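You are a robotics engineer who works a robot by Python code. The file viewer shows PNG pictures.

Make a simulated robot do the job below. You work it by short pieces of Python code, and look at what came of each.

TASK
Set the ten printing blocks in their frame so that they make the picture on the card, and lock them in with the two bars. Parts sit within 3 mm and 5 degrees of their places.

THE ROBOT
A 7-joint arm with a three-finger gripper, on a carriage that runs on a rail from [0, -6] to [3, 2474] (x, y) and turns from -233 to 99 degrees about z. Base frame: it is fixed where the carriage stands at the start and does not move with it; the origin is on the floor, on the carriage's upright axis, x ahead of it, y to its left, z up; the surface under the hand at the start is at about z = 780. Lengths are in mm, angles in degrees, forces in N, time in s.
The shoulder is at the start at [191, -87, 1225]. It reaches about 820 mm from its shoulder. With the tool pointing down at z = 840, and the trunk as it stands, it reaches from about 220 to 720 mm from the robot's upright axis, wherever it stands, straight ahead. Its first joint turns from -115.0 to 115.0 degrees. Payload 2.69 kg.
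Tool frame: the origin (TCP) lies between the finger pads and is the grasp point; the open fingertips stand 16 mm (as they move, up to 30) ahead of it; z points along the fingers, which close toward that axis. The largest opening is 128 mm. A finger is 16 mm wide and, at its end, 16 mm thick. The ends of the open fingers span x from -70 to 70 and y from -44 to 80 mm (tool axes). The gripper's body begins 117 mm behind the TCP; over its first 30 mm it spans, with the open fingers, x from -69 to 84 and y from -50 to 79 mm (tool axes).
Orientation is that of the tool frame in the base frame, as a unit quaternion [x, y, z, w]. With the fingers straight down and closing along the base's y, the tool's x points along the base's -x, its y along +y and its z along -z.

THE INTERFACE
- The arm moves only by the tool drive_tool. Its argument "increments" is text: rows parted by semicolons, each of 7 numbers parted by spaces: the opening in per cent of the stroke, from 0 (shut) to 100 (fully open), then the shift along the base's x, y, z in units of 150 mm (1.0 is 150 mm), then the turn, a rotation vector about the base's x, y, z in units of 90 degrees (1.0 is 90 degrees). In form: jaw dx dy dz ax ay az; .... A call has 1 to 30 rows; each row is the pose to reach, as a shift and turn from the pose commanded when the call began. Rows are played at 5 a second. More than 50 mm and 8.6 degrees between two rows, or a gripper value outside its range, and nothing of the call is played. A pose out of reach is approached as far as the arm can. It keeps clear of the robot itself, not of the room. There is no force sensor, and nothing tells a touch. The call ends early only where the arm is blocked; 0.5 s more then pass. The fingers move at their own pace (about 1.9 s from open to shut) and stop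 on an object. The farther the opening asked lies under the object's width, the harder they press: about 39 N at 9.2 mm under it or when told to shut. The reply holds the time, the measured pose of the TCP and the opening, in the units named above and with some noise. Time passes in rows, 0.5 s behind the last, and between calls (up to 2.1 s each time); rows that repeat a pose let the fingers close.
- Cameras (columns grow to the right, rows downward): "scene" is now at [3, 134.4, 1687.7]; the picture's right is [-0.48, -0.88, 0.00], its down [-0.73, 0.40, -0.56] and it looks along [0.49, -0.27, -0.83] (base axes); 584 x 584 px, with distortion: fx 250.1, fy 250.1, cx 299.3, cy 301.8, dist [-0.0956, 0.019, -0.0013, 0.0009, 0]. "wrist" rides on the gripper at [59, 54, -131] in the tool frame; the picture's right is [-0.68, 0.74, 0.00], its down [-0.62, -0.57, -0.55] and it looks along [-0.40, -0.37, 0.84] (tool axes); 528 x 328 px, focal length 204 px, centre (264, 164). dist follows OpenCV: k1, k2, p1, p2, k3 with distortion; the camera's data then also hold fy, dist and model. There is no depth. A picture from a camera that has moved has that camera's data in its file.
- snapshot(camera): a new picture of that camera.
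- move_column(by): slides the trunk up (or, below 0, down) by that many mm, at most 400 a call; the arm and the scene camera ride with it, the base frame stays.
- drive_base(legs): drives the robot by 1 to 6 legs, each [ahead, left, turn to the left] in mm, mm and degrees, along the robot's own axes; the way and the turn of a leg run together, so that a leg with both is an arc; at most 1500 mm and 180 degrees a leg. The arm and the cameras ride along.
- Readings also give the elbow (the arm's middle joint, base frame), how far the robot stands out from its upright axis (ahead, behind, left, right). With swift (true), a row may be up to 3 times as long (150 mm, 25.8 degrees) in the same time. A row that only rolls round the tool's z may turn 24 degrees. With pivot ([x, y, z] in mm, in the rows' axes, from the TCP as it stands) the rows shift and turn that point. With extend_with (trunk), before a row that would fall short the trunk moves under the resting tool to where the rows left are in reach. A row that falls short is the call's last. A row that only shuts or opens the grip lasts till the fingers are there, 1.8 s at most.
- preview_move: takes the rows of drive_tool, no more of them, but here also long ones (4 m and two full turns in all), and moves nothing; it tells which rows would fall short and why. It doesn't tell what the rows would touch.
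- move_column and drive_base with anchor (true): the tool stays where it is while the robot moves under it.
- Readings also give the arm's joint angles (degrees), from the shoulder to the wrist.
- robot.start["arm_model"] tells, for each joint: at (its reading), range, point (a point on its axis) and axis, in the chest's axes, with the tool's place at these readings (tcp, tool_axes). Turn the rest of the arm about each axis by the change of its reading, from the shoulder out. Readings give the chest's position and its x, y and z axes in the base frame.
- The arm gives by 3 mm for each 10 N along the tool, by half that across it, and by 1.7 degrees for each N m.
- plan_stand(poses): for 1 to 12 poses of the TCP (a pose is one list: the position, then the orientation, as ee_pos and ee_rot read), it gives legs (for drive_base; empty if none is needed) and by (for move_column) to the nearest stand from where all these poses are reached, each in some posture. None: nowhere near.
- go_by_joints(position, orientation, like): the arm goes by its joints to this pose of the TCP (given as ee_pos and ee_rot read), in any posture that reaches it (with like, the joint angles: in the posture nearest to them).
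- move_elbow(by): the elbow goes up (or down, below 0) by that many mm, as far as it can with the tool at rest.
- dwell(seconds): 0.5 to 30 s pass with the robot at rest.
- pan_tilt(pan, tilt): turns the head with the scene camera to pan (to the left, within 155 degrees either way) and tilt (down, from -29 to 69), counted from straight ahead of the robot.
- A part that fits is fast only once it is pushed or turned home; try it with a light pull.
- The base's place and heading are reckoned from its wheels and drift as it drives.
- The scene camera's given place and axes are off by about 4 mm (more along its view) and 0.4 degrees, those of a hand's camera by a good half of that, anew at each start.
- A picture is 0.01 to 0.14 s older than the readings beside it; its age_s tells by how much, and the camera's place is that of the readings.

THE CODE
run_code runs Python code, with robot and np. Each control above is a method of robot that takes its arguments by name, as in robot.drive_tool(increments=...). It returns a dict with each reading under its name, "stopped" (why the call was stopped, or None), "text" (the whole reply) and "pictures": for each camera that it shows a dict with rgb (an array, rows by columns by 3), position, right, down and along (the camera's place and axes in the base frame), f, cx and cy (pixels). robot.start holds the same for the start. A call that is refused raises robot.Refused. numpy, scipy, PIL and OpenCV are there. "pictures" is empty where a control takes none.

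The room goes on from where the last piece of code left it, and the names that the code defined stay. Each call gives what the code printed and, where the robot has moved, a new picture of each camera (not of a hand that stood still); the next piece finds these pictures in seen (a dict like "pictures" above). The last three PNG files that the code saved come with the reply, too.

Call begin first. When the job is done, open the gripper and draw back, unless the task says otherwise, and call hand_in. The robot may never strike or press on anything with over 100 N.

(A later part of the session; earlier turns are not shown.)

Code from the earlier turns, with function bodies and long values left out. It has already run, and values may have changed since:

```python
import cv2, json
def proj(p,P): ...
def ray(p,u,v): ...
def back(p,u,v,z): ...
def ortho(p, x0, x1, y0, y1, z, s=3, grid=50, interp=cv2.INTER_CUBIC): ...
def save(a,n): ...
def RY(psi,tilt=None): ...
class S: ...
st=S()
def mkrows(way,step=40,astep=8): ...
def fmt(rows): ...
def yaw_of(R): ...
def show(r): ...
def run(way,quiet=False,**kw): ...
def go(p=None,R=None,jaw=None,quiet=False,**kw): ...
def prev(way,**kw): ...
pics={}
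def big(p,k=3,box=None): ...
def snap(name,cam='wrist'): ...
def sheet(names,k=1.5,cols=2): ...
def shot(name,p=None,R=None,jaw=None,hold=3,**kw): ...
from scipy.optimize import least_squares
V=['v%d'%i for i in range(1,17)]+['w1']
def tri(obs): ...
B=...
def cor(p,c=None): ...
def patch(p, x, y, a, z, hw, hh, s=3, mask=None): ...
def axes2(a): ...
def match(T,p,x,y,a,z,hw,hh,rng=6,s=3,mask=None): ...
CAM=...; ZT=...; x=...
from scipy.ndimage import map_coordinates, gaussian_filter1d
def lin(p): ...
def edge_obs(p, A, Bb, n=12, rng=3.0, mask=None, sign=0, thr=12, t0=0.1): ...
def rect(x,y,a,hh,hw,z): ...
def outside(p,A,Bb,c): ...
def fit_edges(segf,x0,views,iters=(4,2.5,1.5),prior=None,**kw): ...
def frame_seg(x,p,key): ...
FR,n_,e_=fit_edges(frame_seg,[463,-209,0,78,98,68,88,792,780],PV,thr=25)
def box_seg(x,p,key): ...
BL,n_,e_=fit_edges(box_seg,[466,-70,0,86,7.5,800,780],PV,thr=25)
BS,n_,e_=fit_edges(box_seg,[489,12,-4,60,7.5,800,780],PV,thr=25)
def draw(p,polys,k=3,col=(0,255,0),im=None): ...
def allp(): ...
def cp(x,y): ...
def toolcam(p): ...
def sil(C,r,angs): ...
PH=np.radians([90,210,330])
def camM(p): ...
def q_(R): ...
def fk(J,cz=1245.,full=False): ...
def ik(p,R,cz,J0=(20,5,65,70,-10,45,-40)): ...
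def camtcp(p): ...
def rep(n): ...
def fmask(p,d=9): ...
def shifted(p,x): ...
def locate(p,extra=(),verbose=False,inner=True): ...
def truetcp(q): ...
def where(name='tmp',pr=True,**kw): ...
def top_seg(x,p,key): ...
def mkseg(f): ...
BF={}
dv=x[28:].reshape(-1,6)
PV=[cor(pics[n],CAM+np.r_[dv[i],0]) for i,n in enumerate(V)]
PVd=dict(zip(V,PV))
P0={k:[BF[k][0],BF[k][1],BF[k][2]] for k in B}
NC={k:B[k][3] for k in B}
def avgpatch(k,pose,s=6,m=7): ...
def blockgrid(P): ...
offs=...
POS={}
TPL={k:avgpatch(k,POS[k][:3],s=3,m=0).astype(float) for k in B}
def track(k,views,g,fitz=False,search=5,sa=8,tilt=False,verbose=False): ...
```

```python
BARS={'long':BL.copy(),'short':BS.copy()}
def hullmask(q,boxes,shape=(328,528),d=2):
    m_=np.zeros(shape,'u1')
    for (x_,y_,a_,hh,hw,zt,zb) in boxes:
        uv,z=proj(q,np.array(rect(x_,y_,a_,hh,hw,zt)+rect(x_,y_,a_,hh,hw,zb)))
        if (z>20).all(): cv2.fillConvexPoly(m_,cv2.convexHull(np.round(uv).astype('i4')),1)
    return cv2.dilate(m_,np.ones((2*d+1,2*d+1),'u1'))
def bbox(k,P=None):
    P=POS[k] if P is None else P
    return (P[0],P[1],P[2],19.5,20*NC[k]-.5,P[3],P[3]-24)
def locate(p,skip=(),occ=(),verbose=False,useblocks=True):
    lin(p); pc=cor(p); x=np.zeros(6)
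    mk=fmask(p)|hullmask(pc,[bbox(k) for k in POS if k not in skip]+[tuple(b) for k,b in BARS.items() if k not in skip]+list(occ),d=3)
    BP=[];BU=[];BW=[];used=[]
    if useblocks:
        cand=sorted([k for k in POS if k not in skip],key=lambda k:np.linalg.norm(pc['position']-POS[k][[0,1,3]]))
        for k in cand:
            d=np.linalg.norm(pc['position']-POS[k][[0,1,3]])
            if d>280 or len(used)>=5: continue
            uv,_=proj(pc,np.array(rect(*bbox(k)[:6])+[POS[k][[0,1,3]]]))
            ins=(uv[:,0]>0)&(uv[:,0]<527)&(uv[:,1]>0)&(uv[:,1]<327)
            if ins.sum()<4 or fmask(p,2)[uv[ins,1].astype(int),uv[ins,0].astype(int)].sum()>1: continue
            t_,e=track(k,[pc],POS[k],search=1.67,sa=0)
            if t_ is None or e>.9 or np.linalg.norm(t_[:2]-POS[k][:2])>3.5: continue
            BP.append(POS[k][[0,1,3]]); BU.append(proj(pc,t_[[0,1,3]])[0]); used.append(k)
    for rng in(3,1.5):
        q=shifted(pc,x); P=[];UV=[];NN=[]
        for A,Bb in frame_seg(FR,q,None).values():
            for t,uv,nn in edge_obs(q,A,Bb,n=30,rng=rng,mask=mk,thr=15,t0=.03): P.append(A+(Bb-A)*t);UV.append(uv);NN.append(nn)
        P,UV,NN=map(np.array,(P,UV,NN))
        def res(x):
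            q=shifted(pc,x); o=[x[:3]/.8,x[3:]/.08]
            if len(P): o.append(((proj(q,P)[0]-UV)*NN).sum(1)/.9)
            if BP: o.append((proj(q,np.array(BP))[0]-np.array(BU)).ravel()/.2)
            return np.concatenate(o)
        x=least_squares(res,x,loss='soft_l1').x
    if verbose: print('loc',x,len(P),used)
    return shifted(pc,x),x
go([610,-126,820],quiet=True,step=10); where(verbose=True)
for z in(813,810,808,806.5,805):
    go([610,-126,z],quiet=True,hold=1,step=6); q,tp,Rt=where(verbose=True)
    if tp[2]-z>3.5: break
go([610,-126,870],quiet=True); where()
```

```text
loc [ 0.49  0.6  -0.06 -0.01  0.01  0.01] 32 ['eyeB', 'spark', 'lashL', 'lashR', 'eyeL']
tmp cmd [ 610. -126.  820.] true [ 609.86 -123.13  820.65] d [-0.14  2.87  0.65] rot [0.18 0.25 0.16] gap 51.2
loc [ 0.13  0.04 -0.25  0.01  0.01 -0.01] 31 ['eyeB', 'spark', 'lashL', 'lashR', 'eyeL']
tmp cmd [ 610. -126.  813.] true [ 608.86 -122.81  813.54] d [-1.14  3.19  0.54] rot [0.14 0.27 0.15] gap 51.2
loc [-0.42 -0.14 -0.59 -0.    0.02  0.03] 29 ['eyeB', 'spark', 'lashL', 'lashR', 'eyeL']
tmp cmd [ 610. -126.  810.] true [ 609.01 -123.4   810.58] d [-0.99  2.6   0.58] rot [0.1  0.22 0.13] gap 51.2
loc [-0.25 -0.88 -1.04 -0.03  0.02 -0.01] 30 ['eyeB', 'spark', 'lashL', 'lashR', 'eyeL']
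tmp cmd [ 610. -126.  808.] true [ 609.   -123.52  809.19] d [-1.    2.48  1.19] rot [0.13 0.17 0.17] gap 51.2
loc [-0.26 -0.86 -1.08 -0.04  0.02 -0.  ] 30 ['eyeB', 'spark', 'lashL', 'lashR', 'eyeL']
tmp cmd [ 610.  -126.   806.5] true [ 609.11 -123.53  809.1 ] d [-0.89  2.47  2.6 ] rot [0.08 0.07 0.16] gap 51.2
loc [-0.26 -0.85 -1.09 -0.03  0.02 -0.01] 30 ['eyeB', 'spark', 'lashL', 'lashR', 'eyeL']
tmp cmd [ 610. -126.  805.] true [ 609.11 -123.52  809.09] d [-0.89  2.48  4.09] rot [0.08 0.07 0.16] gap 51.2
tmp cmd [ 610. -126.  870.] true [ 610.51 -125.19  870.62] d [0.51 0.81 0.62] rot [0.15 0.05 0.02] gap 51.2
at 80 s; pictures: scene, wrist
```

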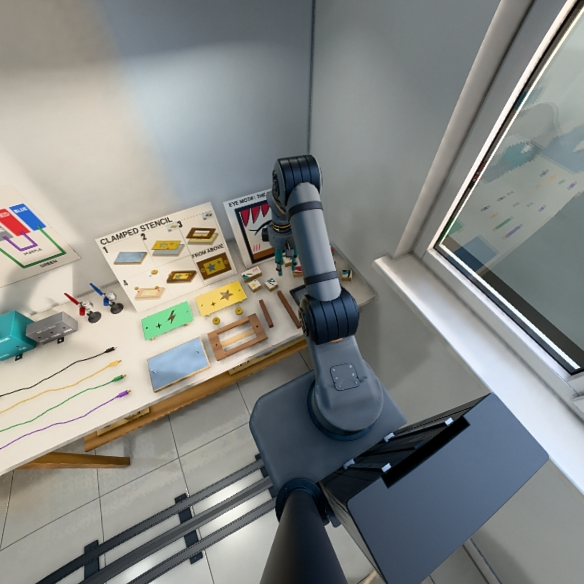

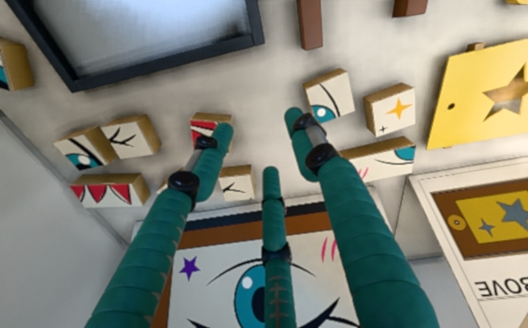

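```python
TIP=29.5; ZTAB=809.1-TIP; ZFL=813-TIP; ZRIM=823-TIP; ZTF=ZT+3.9
st.psi=30.; st.off=np.array([0,2,.5])
def dirv(a): return np.array([np.cos(np.radians(a)),np.sin(np.radians(a))])
PHI={'A':90,'B':210,'C':330}; REL={'U':0,'L':90,'D':180,'R':-90}
def wrap(a,lo=-180): return (a-lo)%360+lo
def mv(p=None,psi=None,jaw=None,tilt=None,step=35,hold=0,quiet=True,raw=False):
    # p is the wanted true place of the TCP
    p1=st.p.copy() if p is None else np.array(p,float)-(0 if raw else st.off)
    psi=st.psi if psi is None else psi
    n=max(1,int(np.ceil(abs(psi-st.psi)/80))); way=[]
    for i in range(1,n+1): way.append(dict(p=st.p+(p1-st.p)*i/n,R=RY(st.psi+(psi-st.psi)*i/n,tilt),jaw=jaw,step=step,hold=hold if i==n else 0))
    st.psi=psi; return run(way,quiet=quiet)
def grip(j,wait=.5):
    run([dict(jaw=j)],quiet=True); st.last=robot.dwell(seconds=wait); return st.last['finger_gap']
def jawR(R): return (R-8)*2/1.28
def fingers(tcp,psi,R): return [np.array(tcp[:2])+R*dirv(psi+f) for f in(90,210,330)]
def sdist(pt,b):
    up,rt=axes2(b[2]); d=pt-np.array(b[:2]); q=np.array([abs(d@up)-b[3],abs(d@rt)-b[4]])
    return np.linalg.norm(np.maximum(q,0))+min(q.max(),0)
def clear(tcp,psi,R,skip=()):
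    obs={k:bbox(k) for k in POS if k not in skip}; obs.update({k:b for k,b in BARS.items() if k not in skip})
    obs.update(card=(837,-185,0,100,180),wall=(500,-512,0,600,100),stencil=(640,145,0,58,97),stframe=(455,145,0,60,97))
    out=[]
    for f in fingers(tcp,psi,R):
        d={k:sdist(f,b)-8 for k,b in obs.items()}; k=min(d,key=d.get); out.append('%s %.1f'%(k,d[k]))
    return out
def pinch(P,third,fing,half=19.5,shift=0.):
    R=(half+8)/np.cos(np.pi/6); az=P[2]+REL[third]
    return np.array(P[:2])+(R/2+shift)*dirv(az),wrap(az-PHI[fing],-205),R
def look(name='tmp',skip=(),occ=(),pr=True,upd=True,**kw):
    p=snap(name); q,x_=locate(p,skip=skip,occ=occ,**kw); tp,Rt=truetcp(q); p['loc']=q
    if upd: st.off=tp-st.p
    if pr: print(name,'tcp',tp,'off',tp-st.p,'rot',np.degrees((Rt*st.R.inv()).as_rotvec()),'gap',p['finger_gap'])
    return q,tp,Rt
def tips(q,tp,Rt,gap):
    R=gap/2+8; return [[tp+Rt.apply([R*np.cos(ph)+8*np.cos(a),R*np.sin(ph)+8*np.sin(a),TIP+3-8]) for a in np.linspace(0,6.28,20)] for ph in PH]
k='hair1'; xy,psi,Rg=pinch(POS[k],'R','C'); print(xy,psi,Rg,clear(xy,psi,Rg+5,skip=[k]))
mv([*xy,880],psi,jaw=jawR(Rg+5)); mv([*xy,845],step=20,hold=1)
q,tp,Rt=look(); t_,e=track(k,[q],POS[k]); print(t_-POS[k],e,st.last['joint angles'])
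save(draw(q,[rect(*bbox(k,t_)[:6])]+[[np.r_[f+8*dirv(a),ZT] for a in range(0,360,20)] for f in fingers(xy,psi,Rg+5)]),'a.png')
```

```text
[ 598.98 -179.81] -166.0 31.754264805429415 ['lashR 29.2', 'lashL 36.6', 'lashR 74.7']
tmp tcp [ 597.47 -182.27  844.89] off [-1.5  -0.46  0.39] rot [-0.1  -0.13 -0.12] gap 57.0
[0.14 0.13 0.21 0.  ] 1.4030898701160053 [-5.0, 32.2, 53.8, 86.3, -12.0, 46.4, 126.8]
at 87 s; pictures: scene, wrist, a.png
```

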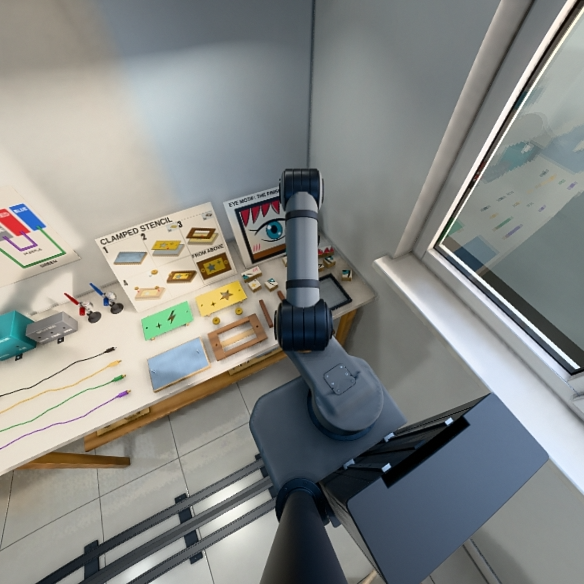

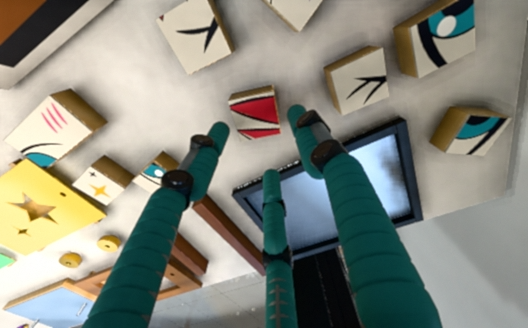

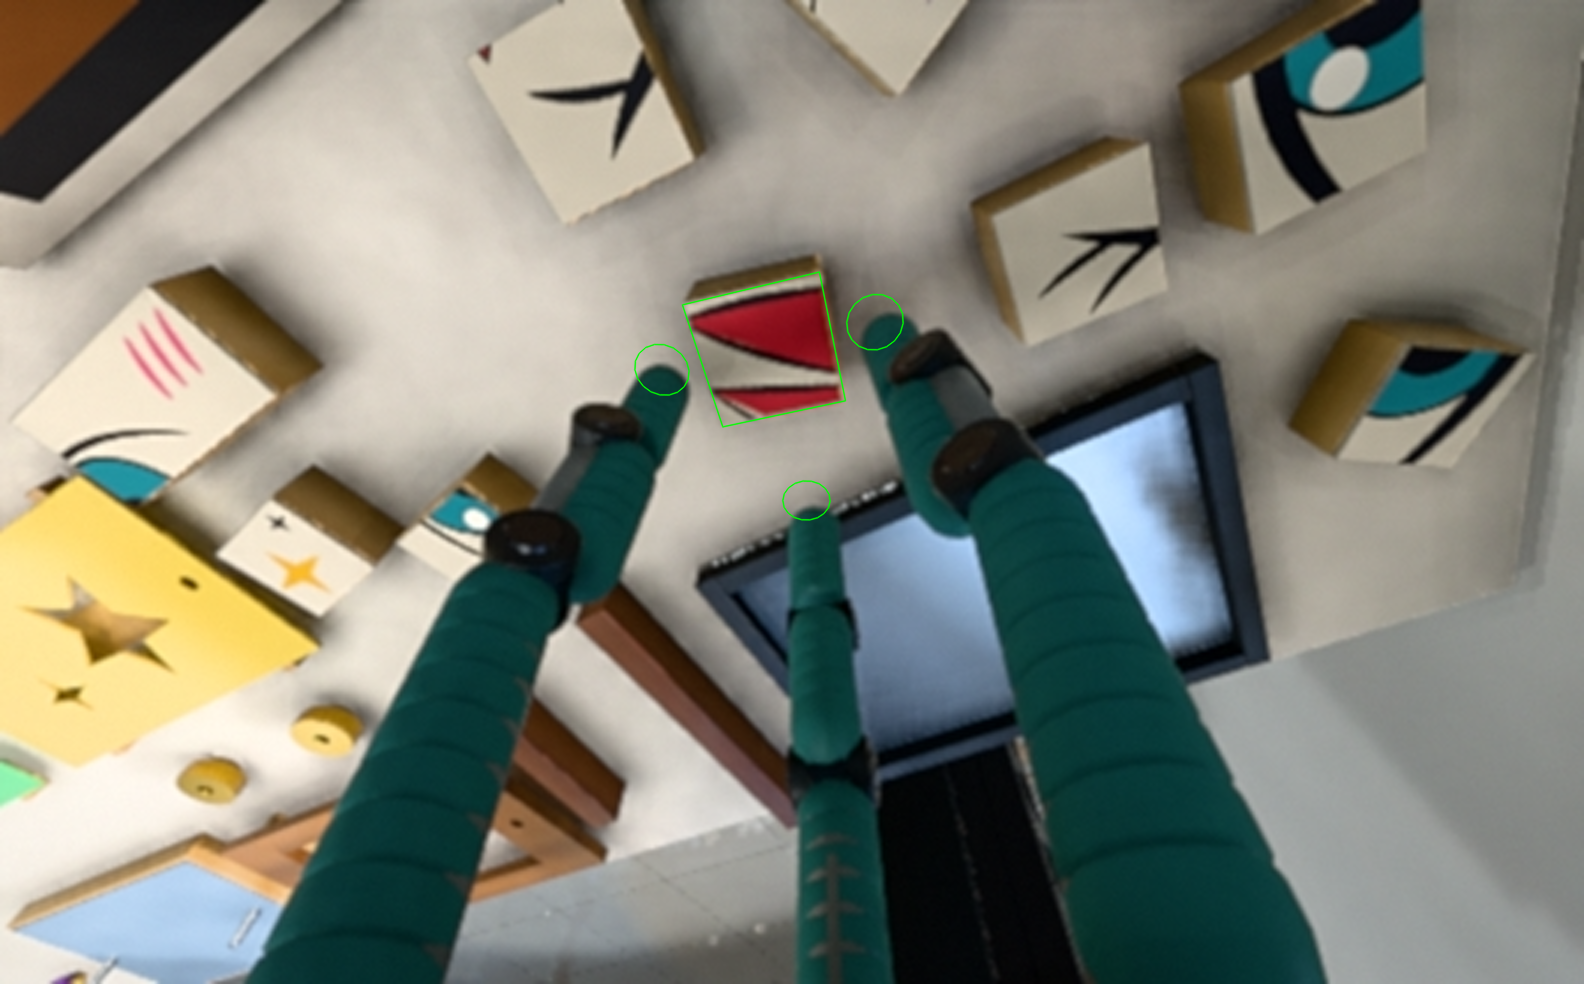

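```python
def inhand(k,q,tp,Rt,g,**kw):
    t_,e=track(k,[q],g,**kw)
    d=t_[:2]-tp[:2]; ps=yaw_of(Rt)[0]
    loc=np.array([d@dirv(ps),d@dirv(ps+90),wrap(t_[2]-ps),t_[3]-tp[2]])
    return t_,loc,e
def fromhand(loc,tp,ps): return np.r_[tp[:2]+loc[0]*dirv(ps)+loc[1]*dirv(ps+90),wrap(loc[2]+ps),tp[2]+loc[3]]
mv([*xy,828],step=10); look(skip=[k])
mv([*xy,820.6],step=8,hold=1); q,tp,Rt=look(skip=[k])
t_,loc,e=inhand(k,q,tp,Rt,POS[k],search=0); print('before',t_,loc,e)
print(grip(jawR(Rg)-4.5))
q,tp,Rt=look('g1',skip=[k]); t_,loc,e=inhand(k,q,tp,Rt,POS[k],search=0); print('gripped',t_,loc,e)
mv([*xy,850],step=12,hold=1)
q,tp,Rt=look('g2',skip=[k]); t_,loc2,e=inhand(k,q,tp,Rt,fromhand(loc,tp,st.psi),search=0,fitz=True,tilt=True); print('lifted',t_,loc2,e)
save(np.hstack([big(pics[n],5,(180,60,340,200)) for n in('g1','g2')]),'a.png')
```

```text
tmp tcp [ 599.48 -178.44  828.29] off [-1.    0.91  0.68] rot [-0.07 -0.09 -0.08] gap 57.0
tmp tcp [ 598.35 -179.65  821.29] off [-1.63  1.07  1.37] rot [-0.1  -0.16 -0.08] gap 57.0
before [ 614.46 -184.   -105.59  804.39] [-14.58   8.1   60.5  -16.9 ] 1.4910571040058125
47.7
g1 tcp [ 598.55 -179.62  821.23] off [-1.43  1.09  1.32] rot [-0.09 -0.15 -0.09] gap 47.7
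gripped [ 614.12 -183.89 -105.7   804.39] [-14.08   7.88  60.38 -16.84] 1.662417735656658
g2 tcp [ 600.14 -179.48  850.72] off [-0.27  1.41  2.03] rot [-0.19 -0.14 -0.08] gap 47.7
lifted [ 615.48 -183.   -104.74  832.65    0.15    2.23] [-14.05   7.11  61.34 -18.06] 1.6234109054260502
at 90 s; pictures: scene, wrist, a.png
```

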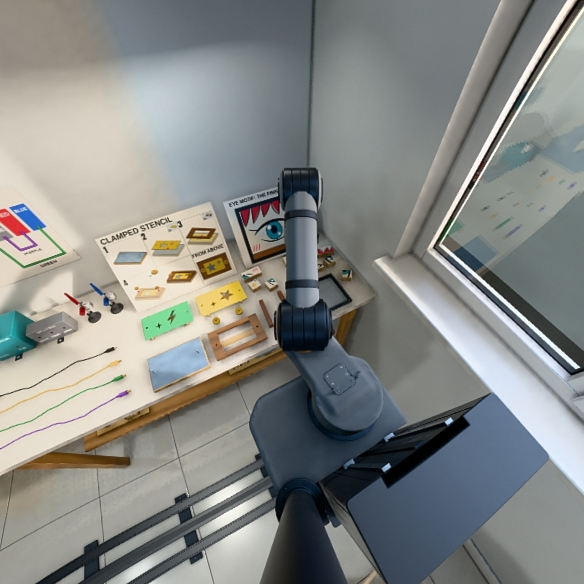

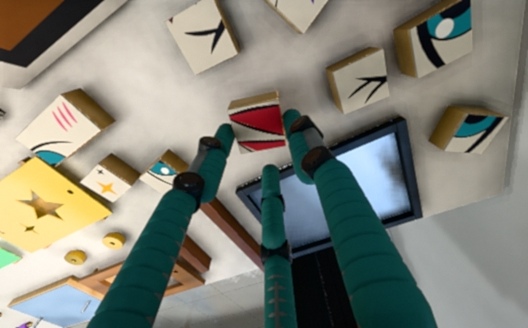

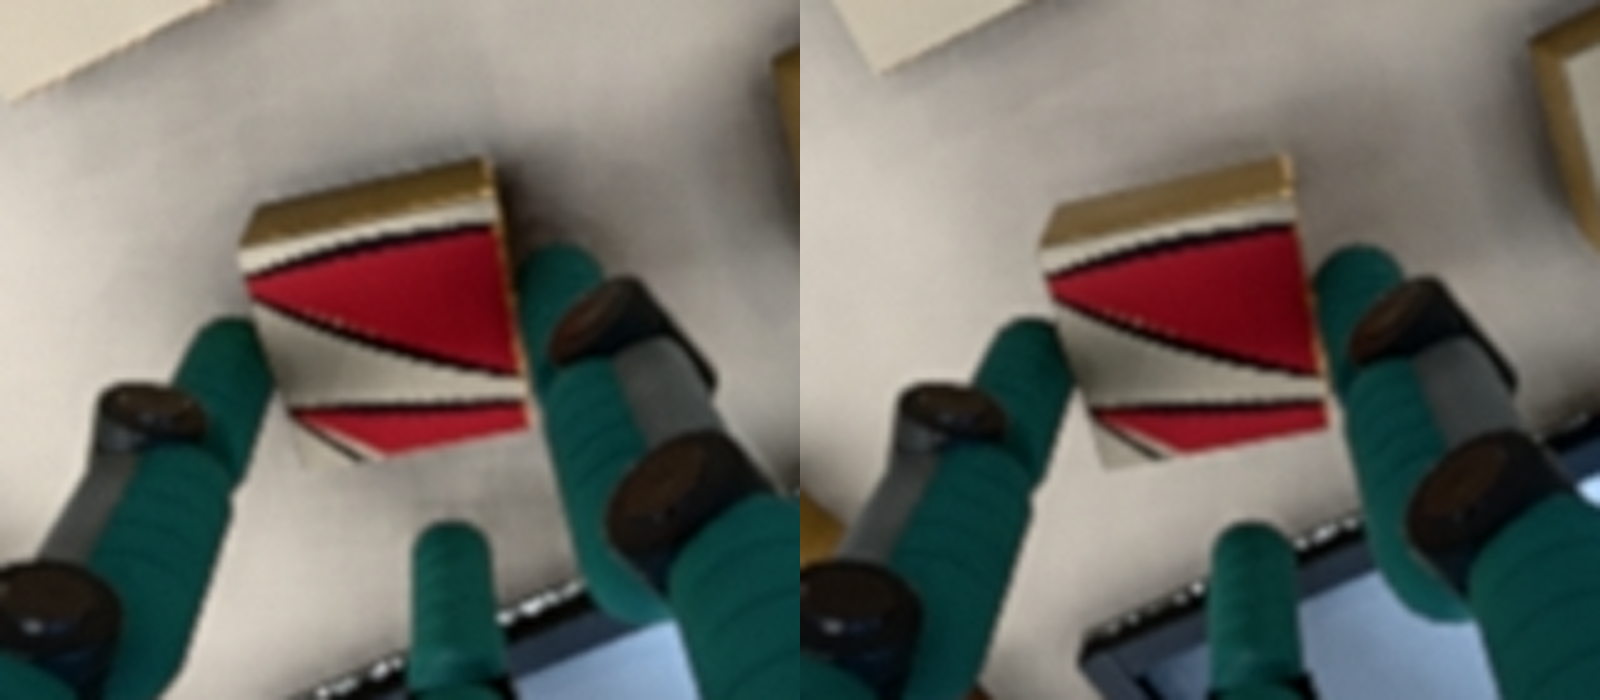

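```python
FA=FR[2]; FUP,FRT=axes2(FA); FC=FR[:2]
def fw(u,v): return FC+u*FRT+v*FUP
def uvof(P): d=np.array(P[:2])-FC; return np.array([d@FRT,d@FUP,wrap(P[2]-FA)])
CELL={'hair1':(0,0),'hair2':(0,1.5),'spark':(0,3),'lashL':(1,0),'eyeL':(1,1),'eyeR':(1,2),'lashR':(1,3),'blush':(2,.5),'eyeB':(2,2),'star':(2,3)}
NOM={k:np.array([-68+40*c,48-40*r]) for k,(r,c) in CELL.items()}
AIM={k:np.array([-68.2+39.75*c,48.2-39.7*r]) for k,(r,c) in CELL.items()}
H=S(); H.k='hair1'; H.loc=loc.copy(); H.R=Rg
def tcp_for(xy,a,ztop,near=None):
    ps=a-H.loc[2]; near=st.psi if near is None else near
    ps=wrap(ps,-205) if near=='r' else near+wrap(ps-near)
    return np.r_[np.array(xy)-H.loc[0]*dirv(ps)-H.loc[1]*dirv(ps+90),ztop-H.loc[3]],ps
def hlook(name='tmp',pr=True):
    g=fromhand(H.loc,st.p+st.off,st.psi)
    q,tp,Rt=look(name,skip=[H.k],occ=[bbox(H.k,g)],pr=False)
    t_,l,e=inhand(H.k,q,tp,Rt,fromhand(H.loc,tp,yaw_of(Rt)[0]),search=0)
    st.yoff=wrap(yaw_of(Rt)[0]-st.psi)
    if pr: print(name,'tcp',tp,'off',st.off,'block uv',uvof(t_),'h %.1f'%(t_[3]-ZTF),'slip',l-H.loc,'e %.1f'%e,'gap',st.last['finger_gap'])
    H.loc=l; return t_
st.yoff=0
def carry(u,v,h,a=0,near=None,step=35,hold=1):
    p,ps=tcp_for(fw(u,v),FA+a,ZTF+h,near); mv(p,ps-st.yoff,step=step,hold=hold)
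mv([*xy,875])
u,v=AIM[k]; carry(u+4,v-4,50,near='r'); hlook(); carry(u+4,v-4,16,step=15); hlook('h1')
print(st.last['joint angles'])
save(draw(pics['h1']['loc'],[rect(*FR[:3],68.5,88.5,ZRIM)]),'a.png')
```

```text
tmp tcp [ 509.03 -157.61  873.85] off [0.31 1.81 0.75] block uv [-64.57  44.81  -0.23] h 48.7 slip [ 0.06  0.04 -0.31  0.  ] e 1.1 gap 47.7
h1 tcp [ 508.65 -156.85  840.64] off [0.47 2.94 0.25] block uv [-65.35  44.36  -0.19] h 15.5 slip [-0.07 -0.07  0.16  0.  ] e 1.0 gap 47.7
[2.7, 24.3, 42.1, 118.9, -6.2, 22.0, 28.7]
at 95 s; pictures: scene, wrist, a.png
```

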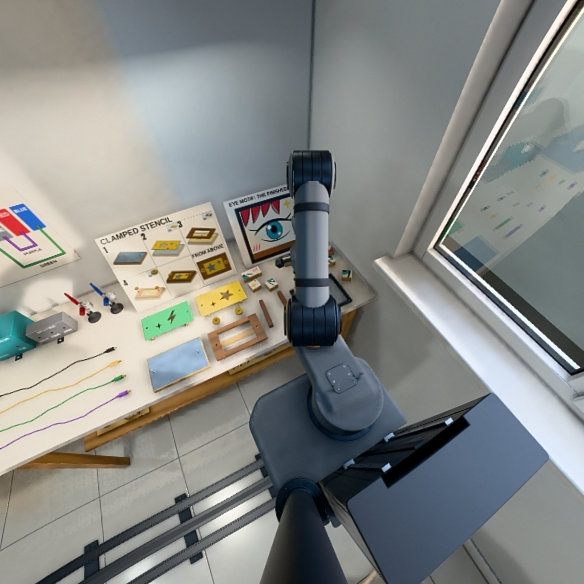

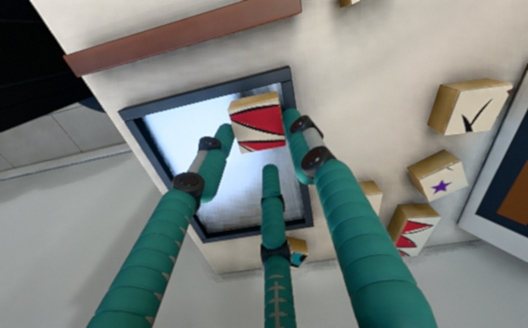

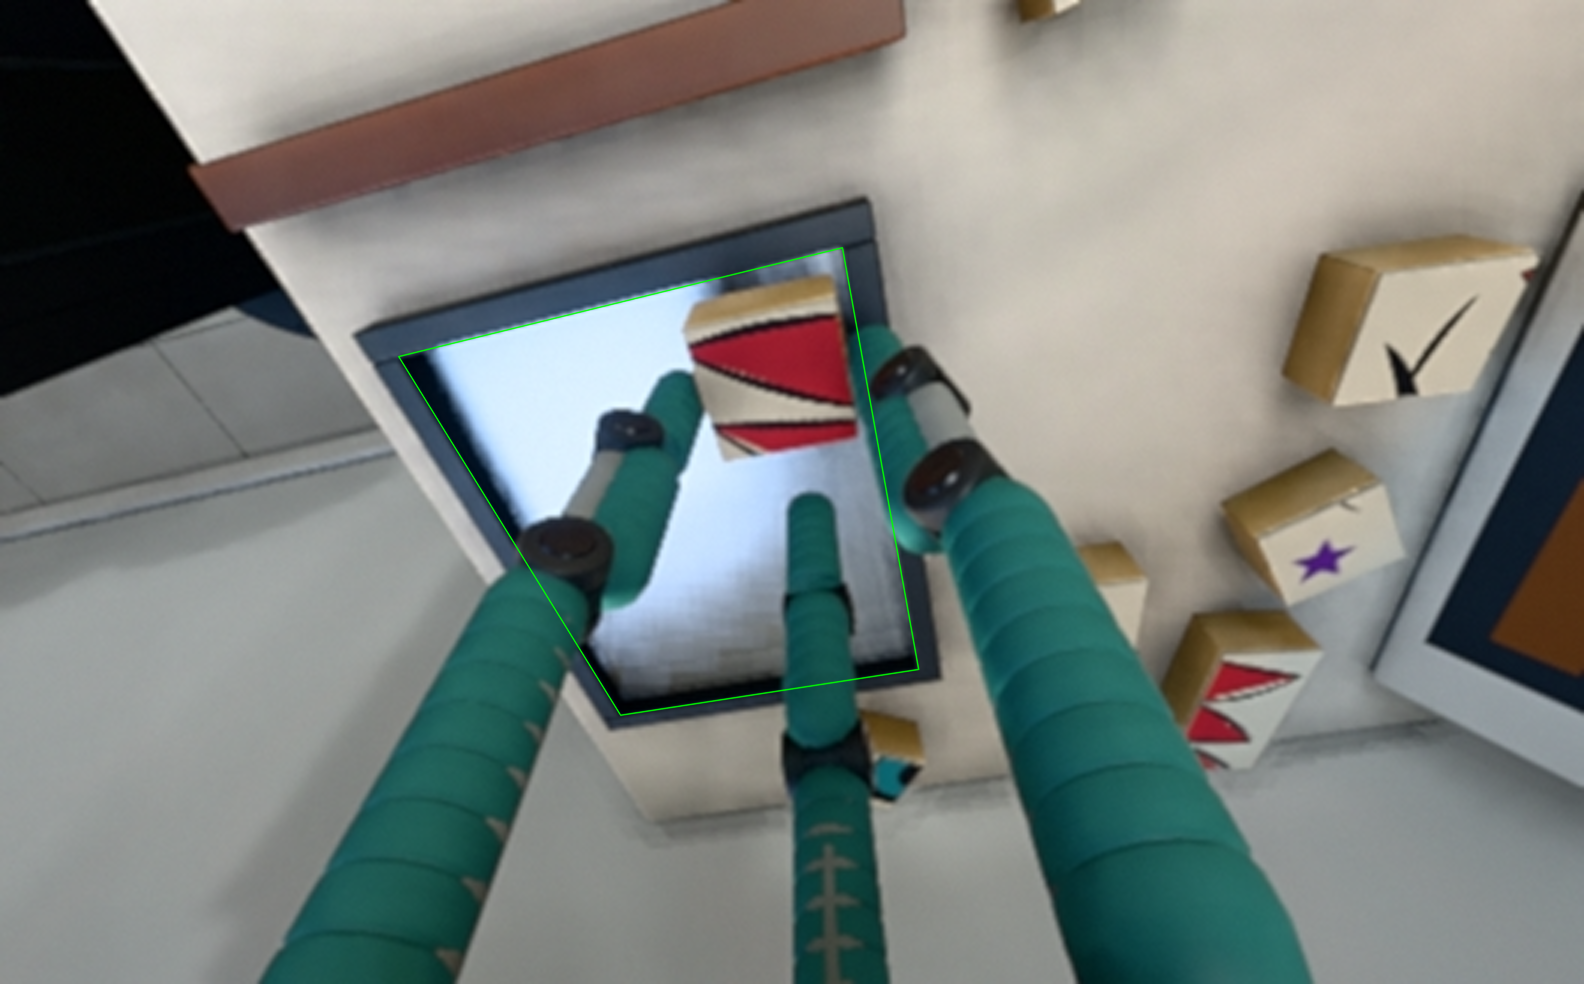

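```python
def settle(u,v,h=1.2,tol=.45,n=4):
    for i in range(n):
        carry(u,v,h,step=4); t_=hlook(); d=uvof(t_)
        if max(abs(d[0]-u),abs(d[1]-v))<tol and abs(d[2])<.7: break
    return t_
def down():
    for i in range(3):
        t_=fromhand(H.loc,st.p+st.off,st.psi); h=t_[3]-ZTF
        if h<.35 and i: break
        mv(st.p-[0,0,h+.3],raw=True,hold=1); t_=hlook()
    return t_
carry(u+3,v-3,3,step=6); hlook()
settle(u,v); t_=down()
```

```text
tmp tcp [ 508.78 -157.76  828.19] off [-0.3   2.19  0.31] block uv [-64.44  44.4    0.2 ] h 3.1 slip [ 0.02  0.03 -0.08  0.  ] e 1.1 gap 47.7
tmp tcp [ 512.31 -154.46  826.52] off [-0.53  1.74  0.5 ] block uv [-67.76  47.87   0.25] h 1.4 slip [-0.02 -0.03  0.01  0.  ] e 1.1 gap 47.7
tmp tcp [ 512.8  -154.5   825.56] off [-0.03  1.7   1.23] block uv [-67.73  48.35   0.3 ] h 0.4 slip [-0.02 -0.02  0.1   0.  ] e 1.0 gap 47.7
tmp tcp [ 513.03 -154.17  825.46] off [0.19 2.03 1.86] block uv [-68.06  48.57   0.31] h 0.3 slip [ 0.    0.01 -0.01  0.  ] e 1.0 gap 47.7
at 98 s; pictures: scene, wrist
```

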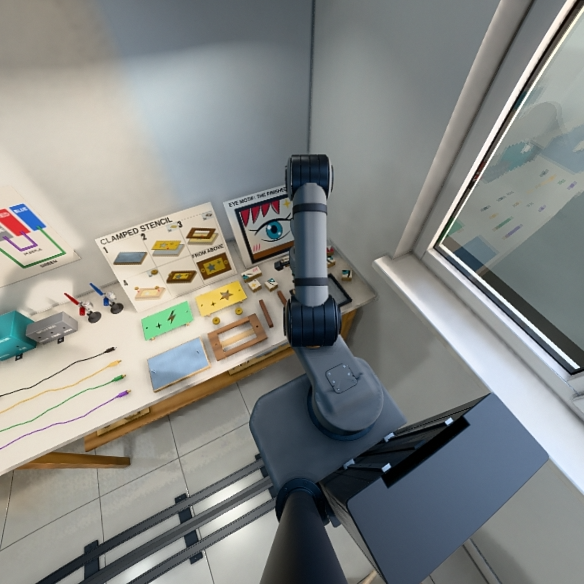

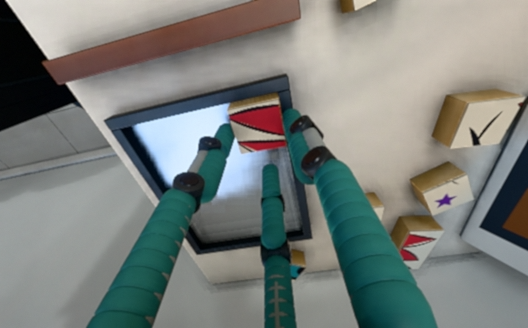

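```python
def release(dR=3.5,up=30):
    k=H.k; g=fromhand(H.loc,st.p+st.off,st.psi+st.yoff); g[3]=H.zt if hasattr(H,'zt') and H.zt else ZTF
    grip(jawR(H.R+dR)); POS[k]=g
    mv(st.p+[0,0,up],raw=True,step=8,hold=1)
    q,tp,Rt=look('rel',skip=[k],occ=[bbox(k)],pr=False); t_,e=track(k,[q],g,search=1.67,sa=0)
    print('released',k,'uv',uvof(t_),'aim',AIM[k],'moved',t_-g,'e %.1f'%e); POS[k]=t_; H.k=None
    return t_
def hover(k,xy,psi,Rg,dR=5,zh=845,tilt=None,zsafe=880):
    print('clear',clear(xy,psi,Rg+dR,skip=[k]),'psi',psi,'tcp',xy)
    if st.p[2]<zsafe-5: mv([*(st.p+st.off)[:2],zsafe])
    mv([*xy,zsafe],psi,jaw=jawR(Rg+dR),tilt=tilt); mv([*xy,zh],step=20,hold=1,tilt=tilt)
    q,tp,Rt=look('hov'); t_,e=track(k,[q],POS[k],search=1.67,sa=0); print('seen',t_-POS[k],e,st.last['joint angles'])
    save(draw(q,[rect(*bbox(k,t_)[:6])]+[[np.r_[f+8*dirv(a),ZT] for a in range(0,360,20)] for f in fingers(xy,psi,Rg+dR)],k=2),'a.png')
def take(k,xy,Rg,z=820.6,sq=4.5,lift=875,tilt=None):
    mv([*xy,z+8],step=10,tilt=tilt); look(skip=[k],occ=[bbox(k)])
    mv([*xy,z],step=8,hold=1,tilt=tilt); q,tp,Rt=look(skip=[k],occ=[bbox(k)])
    if np.linalg.norm(tp[:2]-xy)>1.2 or abs(tp[2]-z)>.9:
        mv([*xy,z],step=8,hold=1,tilt=tilt); q,tp,Rt=look(skip=[k],occ=[bbox(k)])
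    g=grip(jawR(Rg)-sq); print('gap',g,'expected',2*(Rg-8))
    q,tp,Rt=look('g1',skip=[k],occ=[bbox(k)]); t_,loc,e=inhand(k,q,tp,Rt,POS[k],search=1.67,sa=0); print('gripped, moved',t_-POS[k],'loc',loc,e)
    H.k=k;H.loc=loc;H.R=g/2+8
    mv([*xy,z+25],step=10,hold=1,tilt=tilt); hlook('g2')
    mv([*xy,lift],tilt=tilt)
    save(np.hstack([big(pics[n],4,(170,50,370,210)) for n in('g1','g2')]),'b.png')
release()
k='spark'; xy,psi,Rg=pinch(POS[k],'L','C'); hover(k,xy,psi,Rg,dR=4)
```

```text
released hair1 uv [-68.03  48.31   0.27] aim [-68.2  48.2] moved [-0.27 -0.04 -0.04  0.  ] e 0.7
clear ['eyeB 13.5', 'stencil 5.1', 'short 23.3'] psi -139.6 tcp [613.85   1.19]
hov tcp [614.88   0.11 844.65] off [ 0.48  1.45 -0.18] rot [-0.11 -0.2   0.01] gap 55.3
seen [-0.42 -0.19  1.9   0.  ] 1.470025061038949 [-20.0, 27.4, 50.9, 93.3, -10.7, 41.3, 121.5]
at 104 s; pictures: scene, wrist, a.png
```

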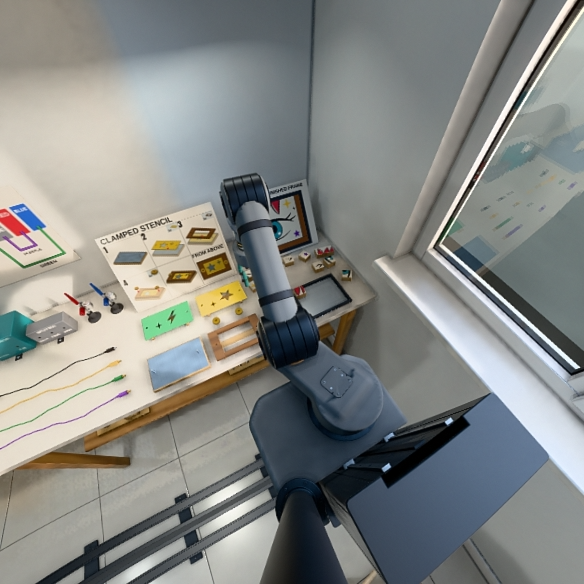

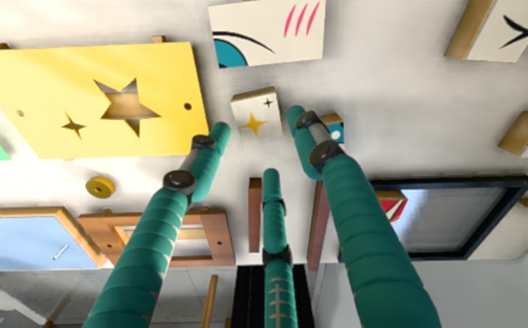

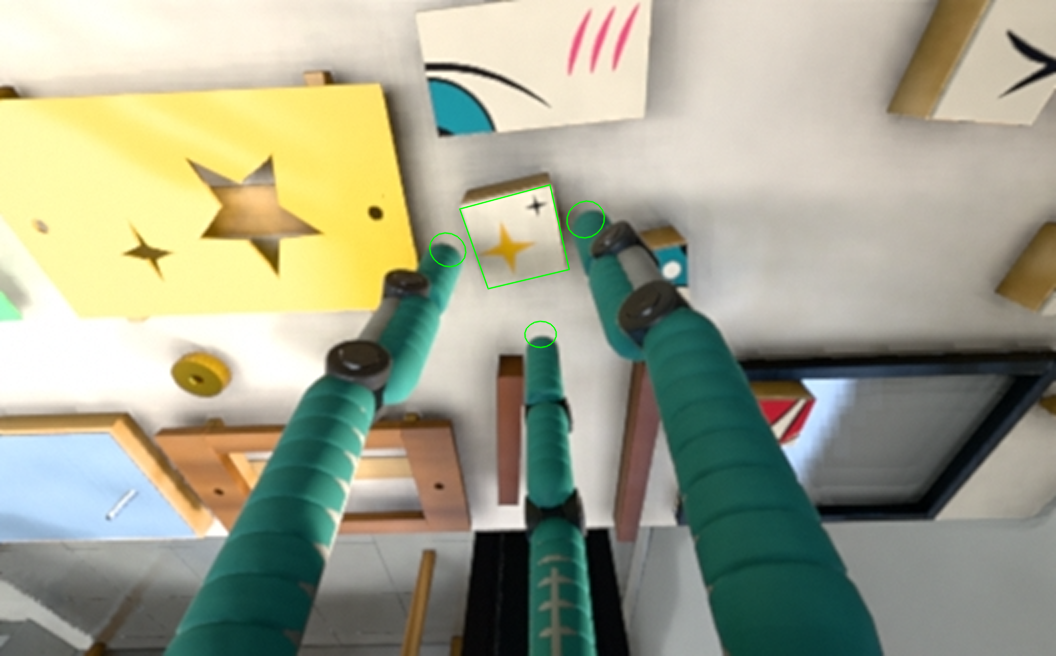

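```python
def track(k,views,g,fitz=False,search=5,sa=8,tilt=False):
    T=TPL[k]; h,w=T.shape[:2]; ii,jj=np.mgrid[5:h-5:2,5:w-5:2]; U=((jj+.5)/3-w/6).ravel(); Vv=(h/6-(ii+.5)/3).ravel()
    Tv=T[ii.ravel(),jj.ravel()]; g=np.array(g,float)
    def pts(x):
        up,rt=axes2(x[2]); z=np.full(len(U),x[3])
        if len(x)>4: z=z+U*np.radians(x[4])+Vv*np.radians(x[5])
        return np.c_[x[:2]+U[:,None]*rt+Vv[:,None]*up,z]
    ims={}
    for p in views:
        d=(g[[0,1,3]]-p['position'])@p['along']; sg=np.sqrt(max((.8*235/d)**2-.8**2,.01))
        ims[id(p)]=cv2.GaussianBlur(p['rgb'].astype('f4'),(0,0),sg)
    def vis(p,x):
        uv,_=proj(p,pts(x)); ok=(uv[:,0]>2)&(uv[:,0]<525)&(uv[:,1]>2)&(uv[:,1]<325)
        if 'fm' not in p: p['fm']=fmask(p,3)|((cv2.dilate(fmask(p,3),np.ones((15,15),'u1'))>0)&(p['rgb'].max(-1)<110)).astype('u1')
        ok[ok]=p['fm'][uv[ok,1].round().astype(int),uv[ok,0].round().astype(int)]==0
        return ok
    def rs(p,x,ok):
        uv,_=proj(p,pts(x)[ok]); im=ims[id(p)]
        I=np.stack([map_coordinates(im[...,c],[uv[:,1],uv[:,0]],order=1,mode='nearest') for c in range(3)],1).astype(float); Tt=Tv[ok]
        u,v=U[ok]/20,Vv[ok]/20; A=np.zeros((len(u),3,9))
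        for c in range(3): A[:,c,c]=Tt[:,c]
        for i,b in enumerate((u,v,u*u,v*v,u*v)): A[:,:,3+i]=Tt*b[:,None]
        A[:,:,8]=100; A=A.reshape(-1,9); y=I.ravel()
        co=np.linalg.solve(A.T@A+np.diag([0,0,0,1,1,1,1,1,1])*len(y)*20,A.T@y)
        return (A@co-y)/y.mean()*10
    use=[(p,vis(p,g)) for p in views]; use=[(p,ok) for p,ok in use if ok.mean()>.3]
    if not use: return None,9
    best=(1e9,g)
    if search:
        for dx in np.arange(-search,search+.1,1.67):
            for dy in np.arange(-search,search+.1,1.67):
                for da in np.arange(-sa,sa+.1,4):
                    x=g+[dx,dy,da,0]; c=sum(np.log1p(rs(p,x,ok&(np.arange(len(ok))%5==0))**2).mean() for p,ok in use[:2])
                    if c<best[0]: best=(c,x)
    x=best[1].copy()
    if tilt: x=np.r_[x,0,0]
    free=[0,1,2]+([3] if fitz else [])+([4,5] if tilt else [])
    for it in range(2):
        use=[(p,vis(p,x)) for p,_ in use]; use=[(p,ok) for p,ok in use if ok.mean()>.2]
        def f(y):
            z=x.copy(); z[free]+=y; return np.concatenate([rs(p,z,ok) for p,ok in use])
        def jac(y): return np.stack([(f(y+e*.15)-f(y-e*.15))/.3 for e in np.eye(len(y))],1)
        so=least_squares(f,np.zeros(len(free)),jac=jac,loss='cauchy',f_scale=.7,max_nfev=25); x[free]+=so.x
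    return x,float(np.sqrt(np.mean(np.minimum(so.fun**2,9))))
for kk,n in(('spark','hov'),('blush','hov'),('spark','tb'),('eyeB','tb'),('hair1','rel')):
    t_,e=track(kk,[pics[n]['loc']],POS[kk],search=1.67,sa=0); print(kk,t_-POS[kk],e)
take(k,xy,Rg)
```

```text
spark [ 0.13  0.09 -0.37  0.  ] 0.599403661430236
blush [ 0.01  0.01 -0.16  0.  ] 0.3597274420089933
spark [ 0.51  1.27 -0.29  0.  ] 0.22548646981039255
eyeB [ 0.47  0.95 -0.61  0.  ] 0.7861249114514531
hair1 [ 0.11 -0.04 -0.02  0.  ] 0.6339665286421214
tmp tcp [613.54   1.77 828.91] off [0.17 2.03 0.13] rot [-0.07 -0.19  0.05] gap 55.4
tmp tcp [614.83   1.55 821.25] off [1.15 2.38 0.78] rot [-0.15 -0.31 -0.01] gap 55.1
gap 47.7 expected 47.50852961085883
g1 tcp [613.84   1.84 820.81] off [0.16 2.67 0.33] rot [-0.2  -0.28 -0.05] gap 47.7
gripped, moved [ 0.39  0.49 -0.22  0.  ] loc [ -13.97    8.31 -120.17  -16.42] 0.6968199340026378
g2 tcp [613.47  -0.54 845.22] off [-0.23  0.93 -0.05] block uv [-208.81  164.64  100.63] h 20.5 slip [-0.01 -0.04  0.12  0.  ] e 0.4 gap 47.7
at 109 s; pictures: scene, wrist, b.png
```

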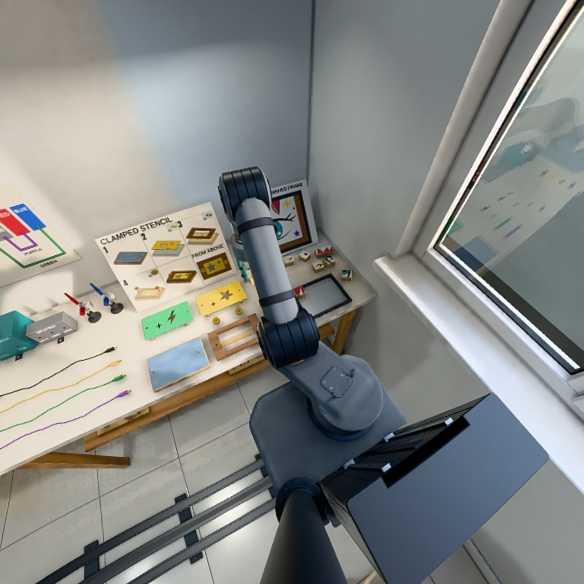

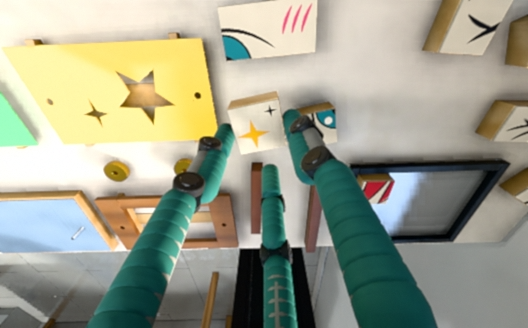

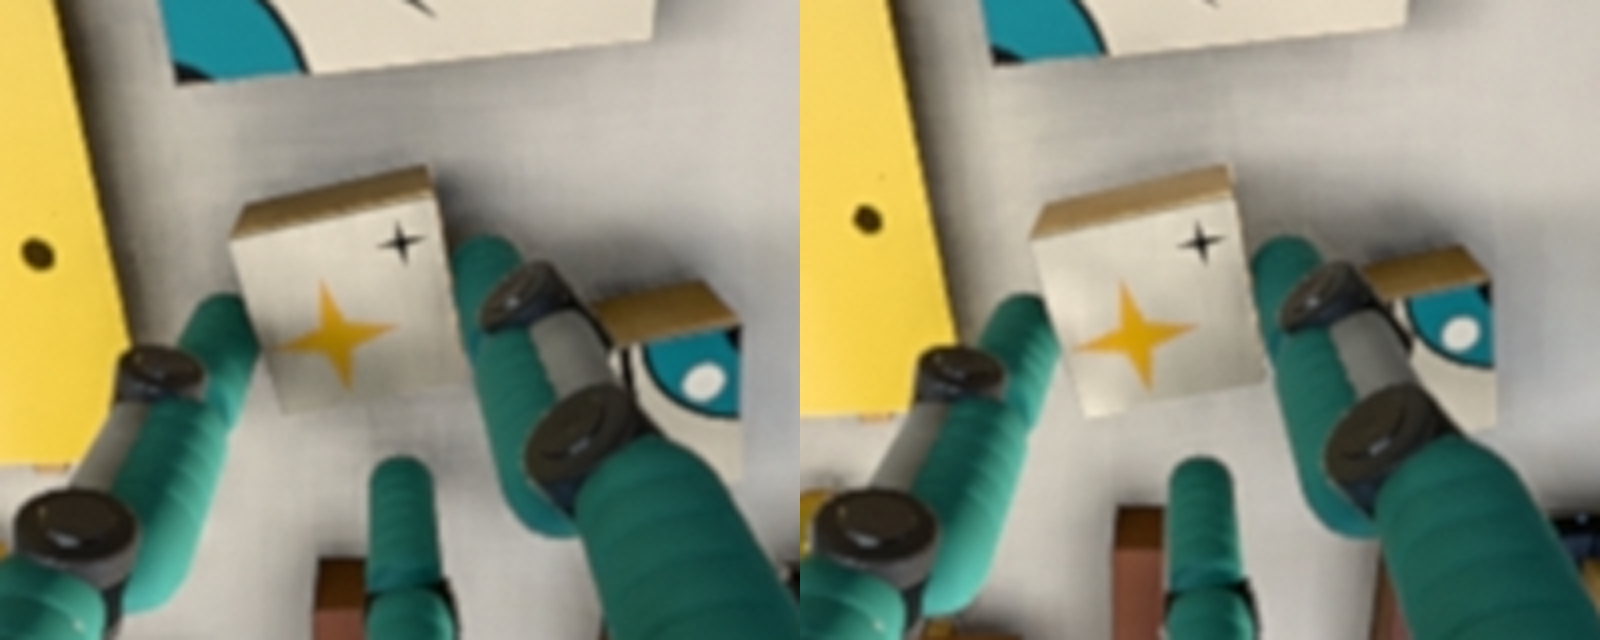

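```python
def place(u,v,du=0,dv=0,via=None,rel=True,dR=3.5,near='r'):
    p,ps=tcp_for(fw(u+du,v+dv),FA,ZTF+50,near); print('psi',ps,'clear',clear(tcp_for(fw(u,v),FA,ZTF,ps)[0],ps,H.R+dR,skip=[H.k]))
    if via is not None: mv([*via,p[2]+10],ps)
    carry(u+du,v+dv,50,near=ps); hlook(); carry(u+du,v+dv,28,step=15); hlook(); carry(u+du,v+dv,13,step=8); hlook()
    carry(u+du*.7,v+dv*.7,3,step=6); hlook()
    settle(u,v); t_=down()
    if rel: release(dR)
u,v=AIM['spark']; place(u+7,v,0,-4,via=[520,-200])
```

```text
psi 119.8193528564135 clear ['eyeR 54.3', 'lashR 27.7', 'hair1 47.0']
tmp tcp [ 507.12 -248.33  876.09] off [-1.24  0.49  1.34] block uv [58.64 43.34 -0.51] h 51.4 slip [-0.21 -0.07 -0.46  0.  ] e 0.5 gap 47.7
tmp tcp [ 508.38 -247.58  851.78] off [-0.7   0.66  0.41] block uv [57.86 44.72  0.13] h 27.1 slip [0.03 0.01 0.11 0.  ] e 0.6 gap 47.7
tmp tcp [ 506.83 -248.08  837.82] off [-1.77  0.34  0.53] block uv [58.38 43.2  -0.11] h 13.1 slip [-0.02 -0.02 -0.24  0.  ] e 0.6 gap 47.7
tmp tcp [ 509.7  -246.55  827.61] off [-1.07  1.55  0.43] block uv [56.75 46.03 -0.14] h 2.9 slip [ 0.1   0.01 -0.1   0.  ] e 0.5 gap 47.7
tmp tcp [ 511.56 -247.73  826.29] off [-1.33  1.68  0.82] block uv [57.93 47.93 -0.18] h 1.6 slip [-0.03 -0.03  0.01  0.  ] e 0.6 gap 47.7
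tmp tcp [ 511.48 -247.7   825.25] off [-1.42  1.71  1.66] block uv [57.9 47.8 -0.1] h 0.5 slip [0.02 0.03 0.1  0.  ] e 0.5 gap 47.7
tmp tcp [ 511.49 -247.68  825.21] off [-1.41  1.73  2.47] block uv [57.88 47.82 -0.13] h 0.5 slip [-0.   -0.01 -0.03  0.  ] e 0.5 gap 47.7
tmp tcp [ 511.47 -247.68  825.18] off [-1.42  1.73  3.24] block uv [57.88 47.81 -0.08] h 0.5 slip [-0.01 -0.01  0.05  0.  ] e 0.5 gap 47.7
released spark uv [57.77 47.95  0.  ] aim [51.05 48.2 ] moved [0.13 0.1  0.08 0.  ] e 0.4
at 124 s; pictures: scene, wrist
```

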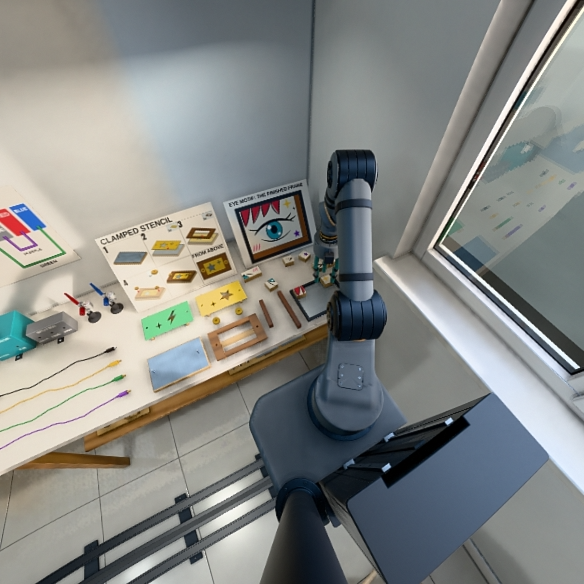

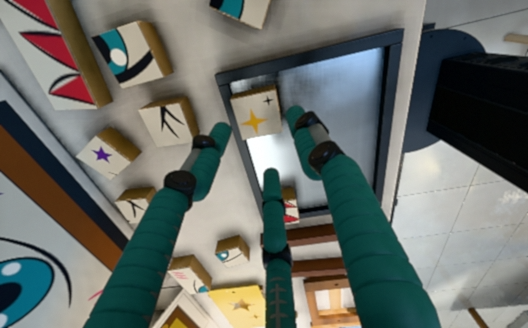

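```python
def down():
    for i in range(3):
        t_=fromhand(H.loc,st.p+st.off,st.psi); h=t_[3]-ZTF-H.dz
        if h<.7 and i: break
        mv(st.p-[0,0,h+.1],raw=True,hold=1); t2=hlook()
        if t_[3]-t2[3]<.2*h: break
    return t2
H.dz=0
def three(P,single,fing,half=19.5,shift=0.):
    R=(2*half+16)/1.5; az=P[2]+REL[single]
    return np.array(P[:2])-(R-8-half)*dirv(az)+shift*dirv(P[2]-90),wrap(az-PHI[fing],-205),R
def lean(az,th): return th*np.array([-np.sin(np.radians(az)),np.cos(np.radians(az)),0])
k='hair2'; xy,psi,Rg=three(POS[k],'D','C',shift=1.5); TL=lean(160,2.5); xy=xy+.9*dirv(160)
print(xy,psi,Rg,clear(xy,psi,Rg+5,skip=[k]))
mv([500,-240,885]); mv([625,-290,880],psi,jaw=jawR(Rg+5),tilt=TL); print(st.last['text'])
prev([dict(p=[*xy,z],R=RY(psi,TL)) for z in(880,850,820)])
```

```text
[ 652.85 -339.71] 19.12413922146095 36.666666666666664 ['eyeL 14.8', 'eyeL 13.6', 'card 35.2']
time_s: 128.1
ee_pos: [627.1, -290.4, 879.6]
ee_rot: [-0.164, 0.986, -0.011, 0.018]
finger_gap: 67.8
joint angles: [24.2, 4.1, 56.8, 69.4, -15.7, 60.3, -63.6]
elbow: [433.8, -189.5, 1270.1]
joints allow a turn about the tool's z of: [250.0, -110.0]
trunk travel left (down, up): [-757.0, 233.0]
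robot x, y, heading: [-0.1, 2.3, 0.1]
stands out: [685.0, 219.0, 2684.0, 351.0]
chest position: [0.2, -0.0, 1140.3]
chest axes: [[1.0, 0.0, 0.0], [0.0, 1.0, -0.0002], [0.0, 0.0002, 1.0]]
head pan, tilt: [-28.6, 56.0]
every row is in reach
at 128 s; pictures: scene, wrist
```

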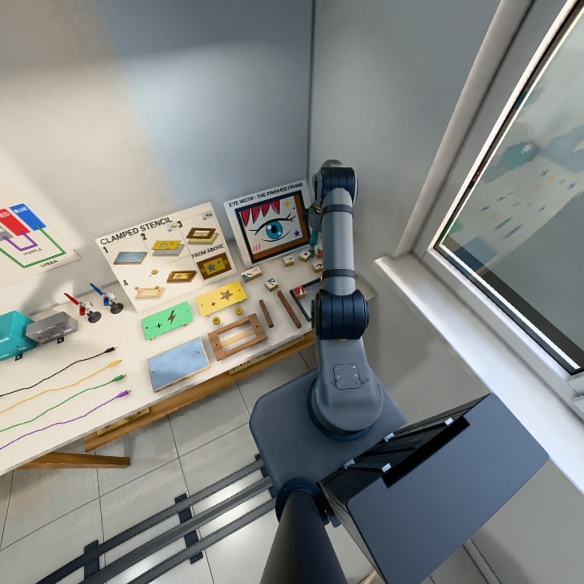

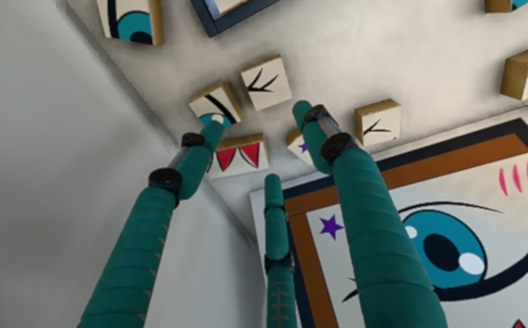

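```python
hover(k,xy,psi,Rg,dR=5,tilt=TL); print(st.last['stands out'])
```

```text
clear ['eyeL 14.8', 'eyeL 13.6', 'card 35.2'] psi 19.12413922146095 tcp [ 652.85 -339.71]
hov tcp [ 654.84 -338.52  843.53] off [-0.6   2.65 -0.25] rot [ 0.22  0.06 -0.04] gap 67.8
seen [-0.18  0.13  0.02  0.  ] 0.42743658727616285 [28.7, 1.5, 76.0, 35.3, -21.7, 78.4, -71.6]
[715.0, 219.0, 2684.0, 401.0]
at 130 s; pictures: scene, wrist, a.png
```

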